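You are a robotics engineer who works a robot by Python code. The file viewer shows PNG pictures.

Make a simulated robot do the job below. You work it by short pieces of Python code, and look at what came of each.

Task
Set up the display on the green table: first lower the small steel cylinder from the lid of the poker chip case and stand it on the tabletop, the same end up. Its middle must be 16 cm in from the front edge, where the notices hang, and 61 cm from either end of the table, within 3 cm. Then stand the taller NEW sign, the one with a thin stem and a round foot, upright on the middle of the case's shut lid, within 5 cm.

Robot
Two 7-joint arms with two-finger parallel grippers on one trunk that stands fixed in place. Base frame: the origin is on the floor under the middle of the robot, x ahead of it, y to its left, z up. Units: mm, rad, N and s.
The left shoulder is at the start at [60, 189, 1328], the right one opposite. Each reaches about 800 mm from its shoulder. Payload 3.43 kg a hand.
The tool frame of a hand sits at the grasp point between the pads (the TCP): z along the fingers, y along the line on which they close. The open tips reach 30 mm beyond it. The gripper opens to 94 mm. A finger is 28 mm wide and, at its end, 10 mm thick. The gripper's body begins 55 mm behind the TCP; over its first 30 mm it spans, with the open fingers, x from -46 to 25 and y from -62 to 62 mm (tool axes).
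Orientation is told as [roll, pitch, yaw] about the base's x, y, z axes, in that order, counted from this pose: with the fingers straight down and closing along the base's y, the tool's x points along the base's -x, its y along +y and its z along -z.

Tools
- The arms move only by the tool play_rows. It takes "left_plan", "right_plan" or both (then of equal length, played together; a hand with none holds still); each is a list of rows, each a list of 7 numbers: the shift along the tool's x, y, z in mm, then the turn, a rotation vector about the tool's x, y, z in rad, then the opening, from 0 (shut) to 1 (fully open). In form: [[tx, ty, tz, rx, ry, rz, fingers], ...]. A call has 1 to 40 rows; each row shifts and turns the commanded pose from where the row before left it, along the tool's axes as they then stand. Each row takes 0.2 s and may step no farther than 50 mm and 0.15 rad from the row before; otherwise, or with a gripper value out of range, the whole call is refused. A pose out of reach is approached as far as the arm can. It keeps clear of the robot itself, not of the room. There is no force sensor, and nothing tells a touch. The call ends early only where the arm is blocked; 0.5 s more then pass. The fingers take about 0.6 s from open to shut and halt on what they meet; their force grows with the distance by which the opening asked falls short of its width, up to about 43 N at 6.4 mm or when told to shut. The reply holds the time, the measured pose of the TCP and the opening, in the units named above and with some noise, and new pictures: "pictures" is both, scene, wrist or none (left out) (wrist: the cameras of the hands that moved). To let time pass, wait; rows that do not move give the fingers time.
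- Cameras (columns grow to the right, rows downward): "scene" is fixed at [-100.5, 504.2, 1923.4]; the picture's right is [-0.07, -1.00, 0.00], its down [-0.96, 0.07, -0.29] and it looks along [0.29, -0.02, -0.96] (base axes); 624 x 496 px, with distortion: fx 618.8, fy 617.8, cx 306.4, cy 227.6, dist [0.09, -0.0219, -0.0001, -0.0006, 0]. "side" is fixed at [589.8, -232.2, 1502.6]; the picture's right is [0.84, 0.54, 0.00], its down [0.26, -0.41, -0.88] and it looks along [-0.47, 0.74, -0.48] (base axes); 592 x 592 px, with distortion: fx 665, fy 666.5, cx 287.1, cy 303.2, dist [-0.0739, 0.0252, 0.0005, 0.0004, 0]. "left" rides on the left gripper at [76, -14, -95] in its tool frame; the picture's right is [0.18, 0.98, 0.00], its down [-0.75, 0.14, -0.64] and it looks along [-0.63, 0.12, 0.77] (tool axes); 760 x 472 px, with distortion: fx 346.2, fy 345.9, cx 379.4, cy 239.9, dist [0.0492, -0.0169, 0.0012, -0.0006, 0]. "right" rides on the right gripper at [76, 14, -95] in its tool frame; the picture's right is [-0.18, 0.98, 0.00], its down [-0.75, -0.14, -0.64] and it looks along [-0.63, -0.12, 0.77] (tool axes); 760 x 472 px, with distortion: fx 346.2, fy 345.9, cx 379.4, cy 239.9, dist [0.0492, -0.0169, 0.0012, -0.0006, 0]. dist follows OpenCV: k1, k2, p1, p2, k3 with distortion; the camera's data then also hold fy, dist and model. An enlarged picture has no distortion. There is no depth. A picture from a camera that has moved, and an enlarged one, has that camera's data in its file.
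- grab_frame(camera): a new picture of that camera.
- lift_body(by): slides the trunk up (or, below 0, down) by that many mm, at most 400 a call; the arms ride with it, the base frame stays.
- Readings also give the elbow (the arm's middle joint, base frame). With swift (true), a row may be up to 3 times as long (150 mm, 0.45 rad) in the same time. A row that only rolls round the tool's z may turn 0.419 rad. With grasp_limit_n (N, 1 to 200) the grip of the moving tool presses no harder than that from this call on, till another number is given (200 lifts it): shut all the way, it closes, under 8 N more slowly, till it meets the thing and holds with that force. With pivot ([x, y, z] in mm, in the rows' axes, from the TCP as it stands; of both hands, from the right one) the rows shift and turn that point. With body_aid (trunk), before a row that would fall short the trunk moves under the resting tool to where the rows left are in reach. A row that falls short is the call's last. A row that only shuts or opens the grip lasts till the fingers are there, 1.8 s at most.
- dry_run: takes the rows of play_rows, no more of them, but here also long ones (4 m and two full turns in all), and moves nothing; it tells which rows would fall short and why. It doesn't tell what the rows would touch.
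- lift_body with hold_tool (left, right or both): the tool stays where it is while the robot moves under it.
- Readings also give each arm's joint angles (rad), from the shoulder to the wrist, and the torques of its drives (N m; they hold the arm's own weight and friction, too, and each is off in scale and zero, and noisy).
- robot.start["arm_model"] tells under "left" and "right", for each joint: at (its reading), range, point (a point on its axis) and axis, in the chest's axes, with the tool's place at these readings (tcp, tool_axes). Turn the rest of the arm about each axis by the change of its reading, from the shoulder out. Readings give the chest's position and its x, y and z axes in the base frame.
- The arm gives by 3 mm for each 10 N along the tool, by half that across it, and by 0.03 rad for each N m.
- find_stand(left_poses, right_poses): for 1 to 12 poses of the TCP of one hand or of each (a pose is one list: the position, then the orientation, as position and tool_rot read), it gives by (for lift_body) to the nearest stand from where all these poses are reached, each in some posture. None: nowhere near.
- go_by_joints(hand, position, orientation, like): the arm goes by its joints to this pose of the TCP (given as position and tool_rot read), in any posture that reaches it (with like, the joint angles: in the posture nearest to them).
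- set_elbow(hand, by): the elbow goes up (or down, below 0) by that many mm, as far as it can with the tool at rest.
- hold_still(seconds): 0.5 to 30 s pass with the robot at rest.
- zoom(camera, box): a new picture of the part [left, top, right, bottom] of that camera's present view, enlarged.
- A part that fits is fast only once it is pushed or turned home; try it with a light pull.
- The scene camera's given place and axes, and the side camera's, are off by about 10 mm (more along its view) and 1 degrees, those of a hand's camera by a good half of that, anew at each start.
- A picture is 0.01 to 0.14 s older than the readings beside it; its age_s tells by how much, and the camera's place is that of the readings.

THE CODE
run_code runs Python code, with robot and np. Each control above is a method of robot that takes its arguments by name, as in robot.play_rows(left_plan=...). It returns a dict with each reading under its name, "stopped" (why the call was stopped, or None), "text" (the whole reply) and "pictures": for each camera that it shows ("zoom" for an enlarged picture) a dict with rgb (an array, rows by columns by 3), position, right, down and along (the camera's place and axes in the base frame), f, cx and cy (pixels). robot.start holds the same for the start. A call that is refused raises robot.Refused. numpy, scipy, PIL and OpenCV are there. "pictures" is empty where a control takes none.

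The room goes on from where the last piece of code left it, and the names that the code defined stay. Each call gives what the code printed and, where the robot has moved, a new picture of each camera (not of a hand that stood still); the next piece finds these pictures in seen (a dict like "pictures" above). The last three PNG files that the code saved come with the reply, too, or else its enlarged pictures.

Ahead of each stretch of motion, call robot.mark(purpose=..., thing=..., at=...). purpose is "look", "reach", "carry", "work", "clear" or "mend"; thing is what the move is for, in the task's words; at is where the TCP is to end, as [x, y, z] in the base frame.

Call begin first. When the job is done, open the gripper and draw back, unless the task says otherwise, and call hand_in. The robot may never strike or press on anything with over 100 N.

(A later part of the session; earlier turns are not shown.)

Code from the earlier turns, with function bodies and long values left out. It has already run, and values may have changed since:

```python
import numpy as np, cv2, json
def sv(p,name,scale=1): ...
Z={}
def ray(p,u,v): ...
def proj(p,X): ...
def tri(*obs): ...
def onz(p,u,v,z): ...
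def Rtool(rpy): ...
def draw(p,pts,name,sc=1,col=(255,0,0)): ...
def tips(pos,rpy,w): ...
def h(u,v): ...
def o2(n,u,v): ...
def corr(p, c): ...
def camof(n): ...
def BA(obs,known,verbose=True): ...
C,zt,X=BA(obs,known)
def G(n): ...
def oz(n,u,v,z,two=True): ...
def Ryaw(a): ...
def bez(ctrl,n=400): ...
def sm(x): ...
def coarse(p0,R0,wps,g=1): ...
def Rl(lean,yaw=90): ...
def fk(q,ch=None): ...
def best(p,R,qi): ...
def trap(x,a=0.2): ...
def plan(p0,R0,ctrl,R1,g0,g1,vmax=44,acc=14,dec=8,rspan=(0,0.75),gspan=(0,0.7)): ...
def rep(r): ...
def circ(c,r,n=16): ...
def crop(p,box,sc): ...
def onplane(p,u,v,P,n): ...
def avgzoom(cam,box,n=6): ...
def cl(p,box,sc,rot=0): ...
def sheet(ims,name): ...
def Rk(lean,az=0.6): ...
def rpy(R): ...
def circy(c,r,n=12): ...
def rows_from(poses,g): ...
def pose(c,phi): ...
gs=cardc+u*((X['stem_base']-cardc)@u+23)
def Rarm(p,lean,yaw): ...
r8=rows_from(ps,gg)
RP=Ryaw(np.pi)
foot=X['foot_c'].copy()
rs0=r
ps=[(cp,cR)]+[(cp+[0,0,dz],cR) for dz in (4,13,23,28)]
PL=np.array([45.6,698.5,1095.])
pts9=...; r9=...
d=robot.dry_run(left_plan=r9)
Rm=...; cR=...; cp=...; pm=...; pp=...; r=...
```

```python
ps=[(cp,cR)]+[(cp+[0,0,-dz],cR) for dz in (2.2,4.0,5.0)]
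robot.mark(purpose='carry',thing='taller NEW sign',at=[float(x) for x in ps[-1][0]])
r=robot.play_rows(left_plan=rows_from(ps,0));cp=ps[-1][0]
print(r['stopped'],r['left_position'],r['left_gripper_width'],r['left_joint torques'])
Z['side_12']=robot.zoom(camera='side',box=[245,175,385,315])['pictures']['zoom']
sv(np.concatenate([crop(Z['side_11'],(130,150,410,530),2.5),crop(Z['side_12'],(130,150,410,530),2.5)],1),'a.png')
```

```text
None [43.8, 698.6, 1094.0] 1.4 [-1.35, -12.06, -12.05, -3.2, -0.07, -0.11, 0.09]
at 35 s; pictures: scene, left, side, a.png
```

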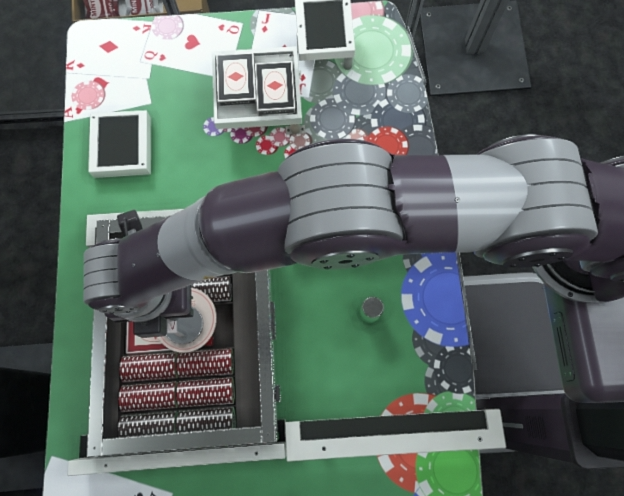

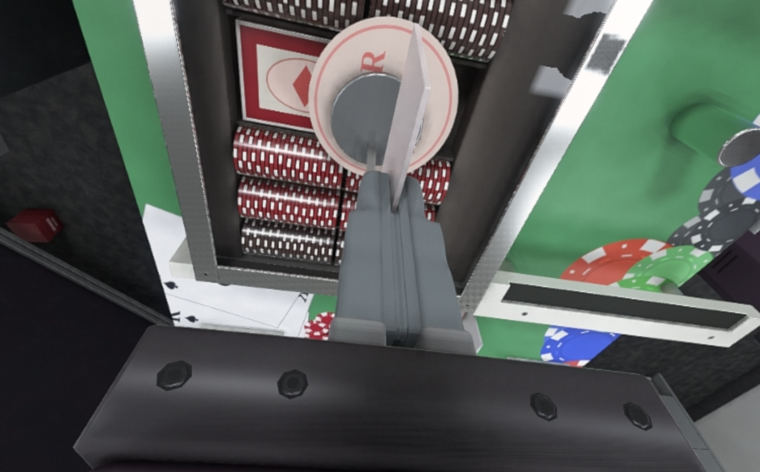

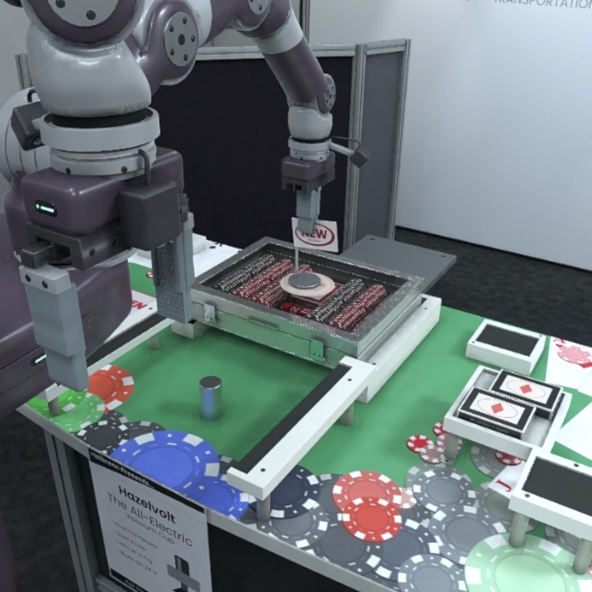

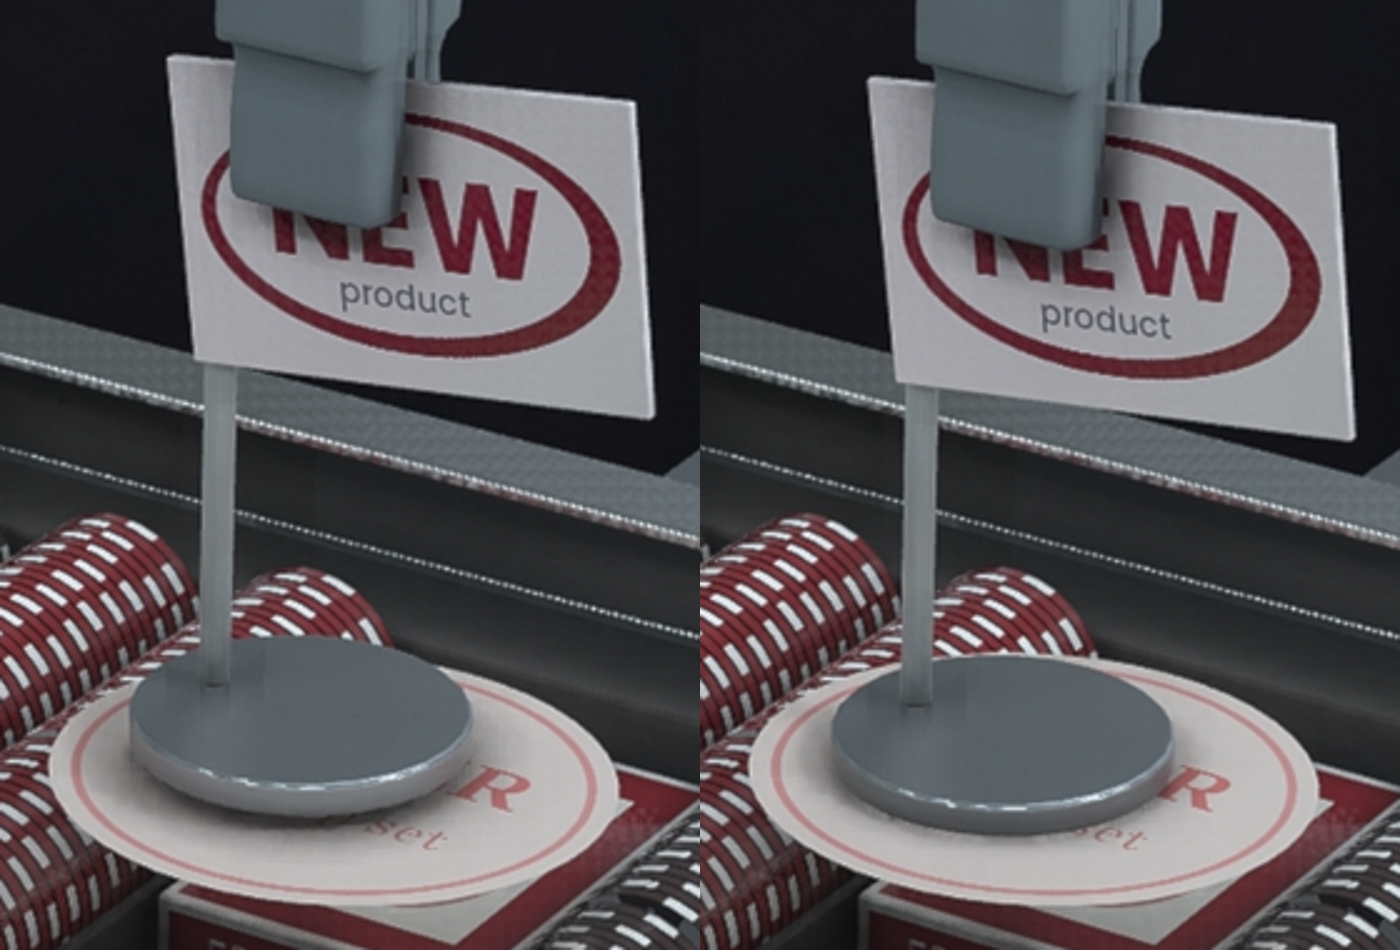

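```python
END=np.array([150,590,1215.])
r10,p10,_=plan(cp,cR,[cp+[0,0,55],cp+[0,-5,105],END],cR,0.7,1.0,vmax=38,acc=10,dec=10)
d=robot.dry_run(left_plan=r10);print(d['text'],p10.round())
if 'every row' in d['text']:
    robot.mark(purpose='clear',thing='taller NEW sign',at=[float(x) for x in END])
    r=robot.play_rows(left_plan=[[0,0,0,0,0,0,0.7]]);print(r['left_gripper_width'])
    if r['left_gripper_width']>50:
        r=robot.play_rows(left_plan=r10);rep(r);cp=END.copy()
    Z['side_13']=robot.zoom(camera='side',box=[170,190,450,450])['pictures']['zoom']
    Z['scene_13']=robot.zoom(camera='scene',box=[80,200,480,470])['pictures']['zoom']
    sv(Z['side_13'],'a.png',2);sv(Z['scene_13'],'b.png',2)
```

```text
every row is in reach [[  46.  698. 1090.]
 [  46.  698. 1095.]
 [  46.  698. 1109.]
 [  48.  696. 1132.]
 [  56.  686. 1161.]
 [  75.  666. 1185.]
 [  98.  642. 1199.]
 [ 120.  620. 1208.]
 [ 137.  603. 1212.]
 [ 146.  593. 1214.]
 [ 150.  590. 1215.]]
66.4
None
clock: 39.4
left_position: [149.9, 590.1, 1215.4]
left_tool_rot: [-0.003, -0.002, -3.137]
left_gripper_width: 93.9
left_joint angles: [1.351, 0.433, 0.204, 1.693, -0.002, 0.808, 1.794]
left_joint torques: [-0.17, -9.76, -11.25, -3.02, 0.03, 0.02, -0.05]
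left_elbow: [103.8, 373.4, 1585.8]
right_position: [283.7, 40.7, 1283.7]
right_tool_rot: [0.0, 0.002, 0.002]
right_gripper_width: 93.8
right_joint angles: [-0.796, 0.168, 0.017, 2.087, 0.002, 0.869, 0.792]
right_joint torques: [0.28, -8.44, -6.8, -4.44, 0.04, 0.02, -0.02]
right_elbow: [123.4, -124.1, 1636.8]
left joints allow a turn about the tool's z of: [4.712, -1.222]
trunk travel left (down, up): [-905.0, 85.0]
chest position: [0.2, 1.6, 1332.8]
chest axes: [[1.0, 0.0, -0.0003], [0.0, 1.0, -0.0018], [0.0003, 0.0018, 1.0]]
at 39 s; pictures: scene, left, side, a.png, b.png
```

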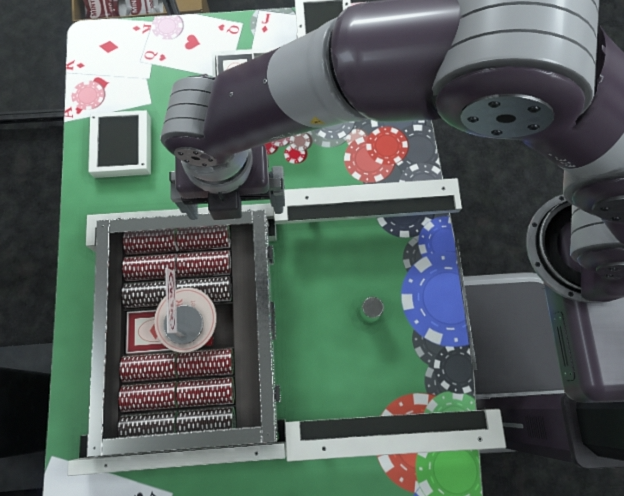

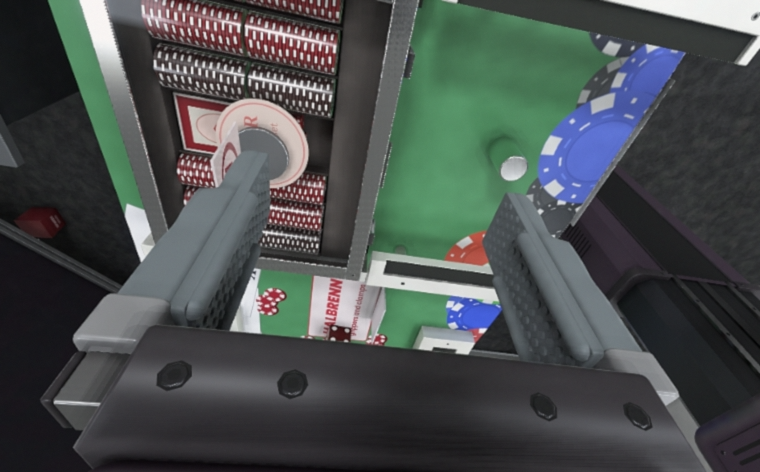

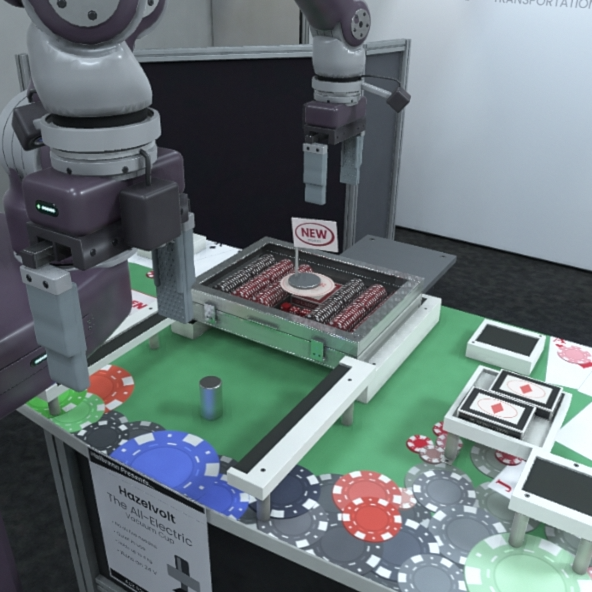

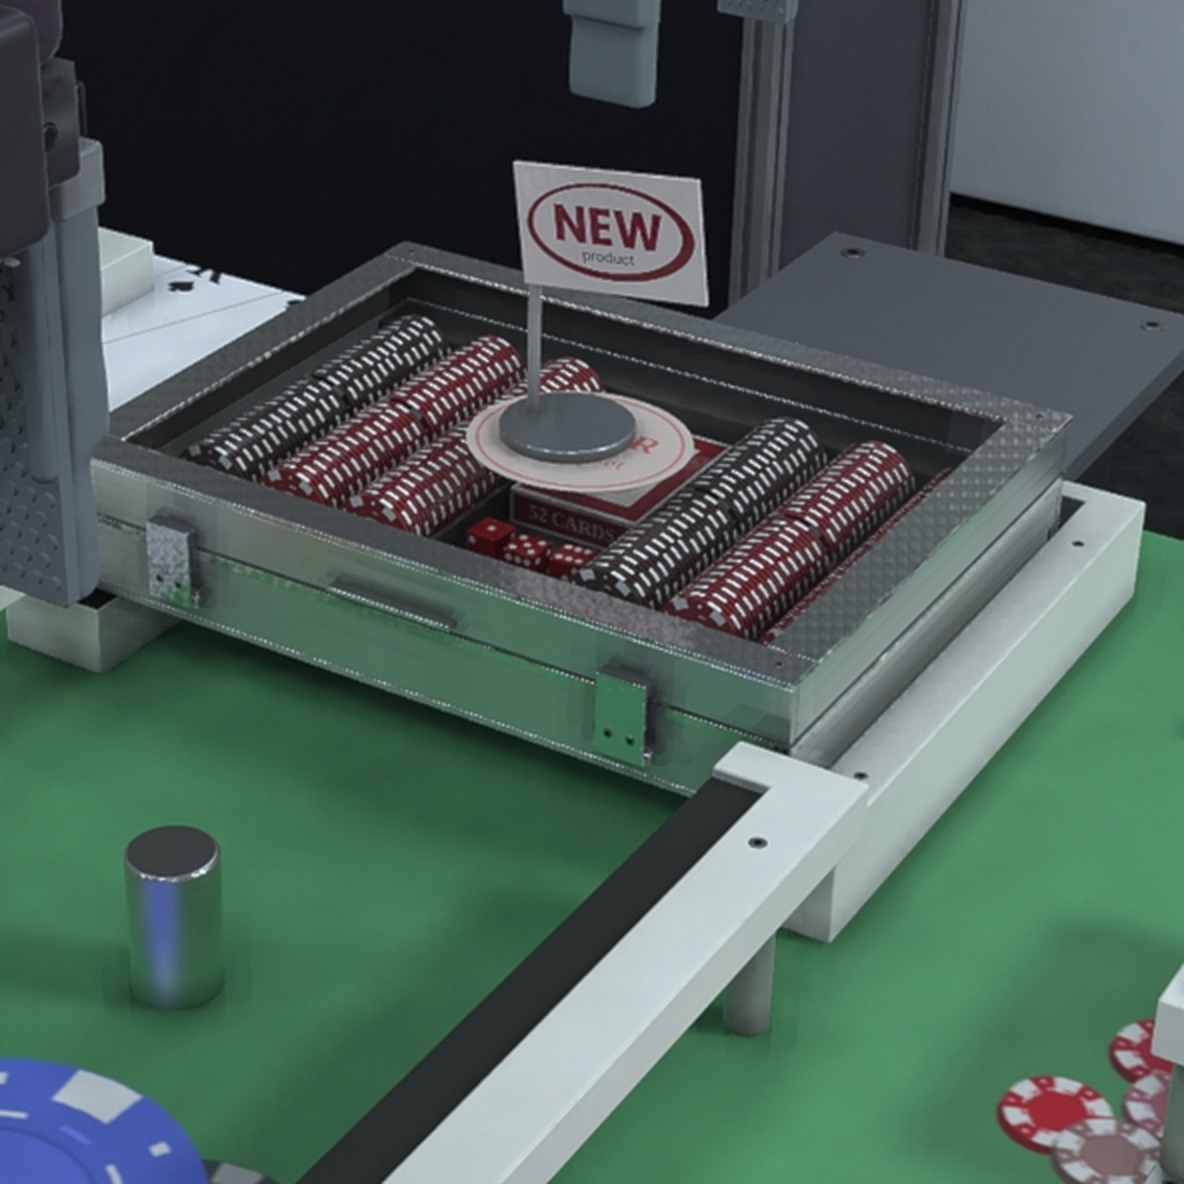

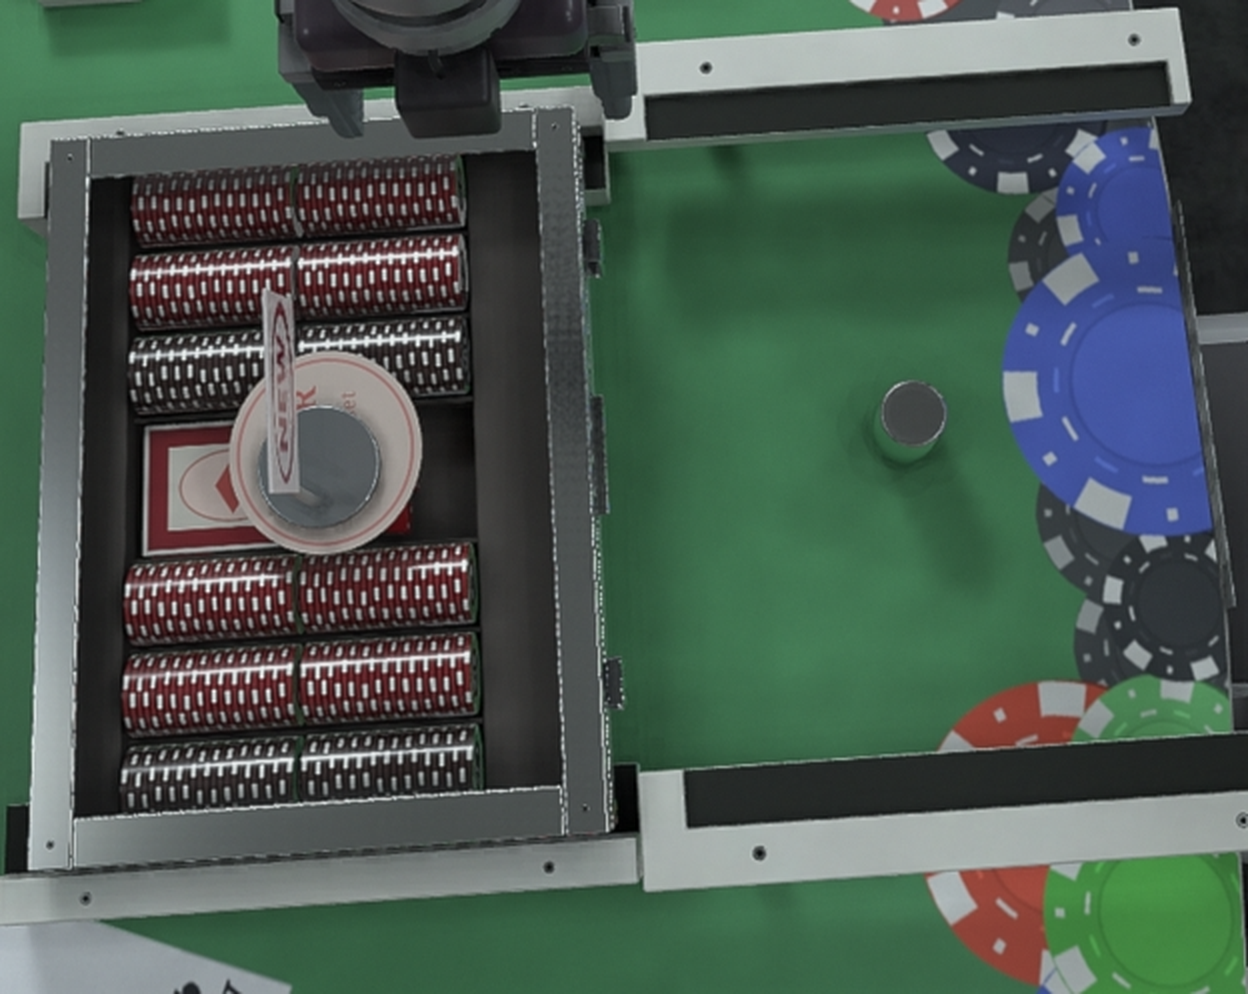

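```python
def t2(a,b): return tri((G('side_13'),*h(*a)),(G('scene_13'),*h(*b)))
print('cyl top',t2((173,852),(913,413)))
print('foot top',t2((568,423),(319,466)))
print('lid rivets',t2((779,663),(554,127)),t2((408,252),(50,845)),X['lidr_fr'],X['lidr_bn'])
Z['left_13']=robot.zoom(camera='left',box=[400,280,560,380])['pictures']['zoom']
pp=np.array([[-558,y,zt] for y in range(300,520,30)])
draw(G('left_13'),pp,'a.png',1.5)
```

```text
cyl top (array([ 54.6, 404.1, 920. ]), [0.1, 0.1])
foot top (array([ 40. , 699.4, 965.1]), [0.3, 0.3])
lid rivets (array([206.1, 578.5, 961.9]), [0.2, 0.2]) (array([-128. ,  825.5,  960.5]), [0.6, 0.6]) [206.37402485 578.07424287 962.49438657] [-127.65646686  825.85616693  959.57226222]
at 39 s; pictures: a.png
```

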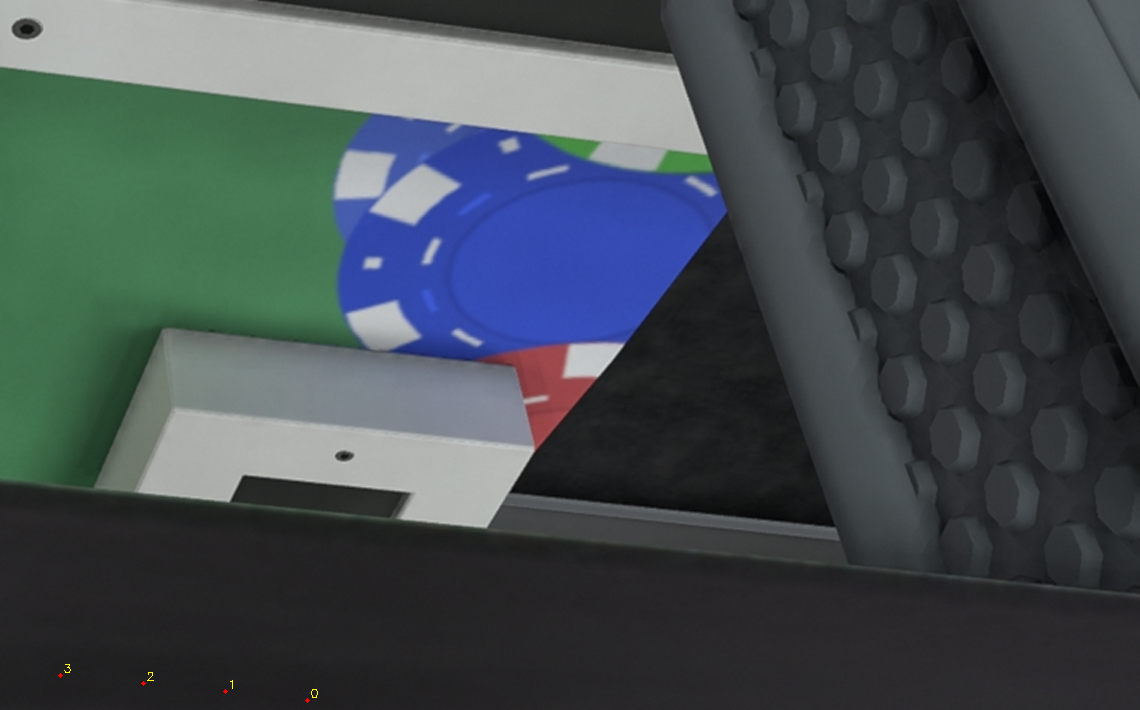

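Request:
hand_in()

```text
Handed in.
```

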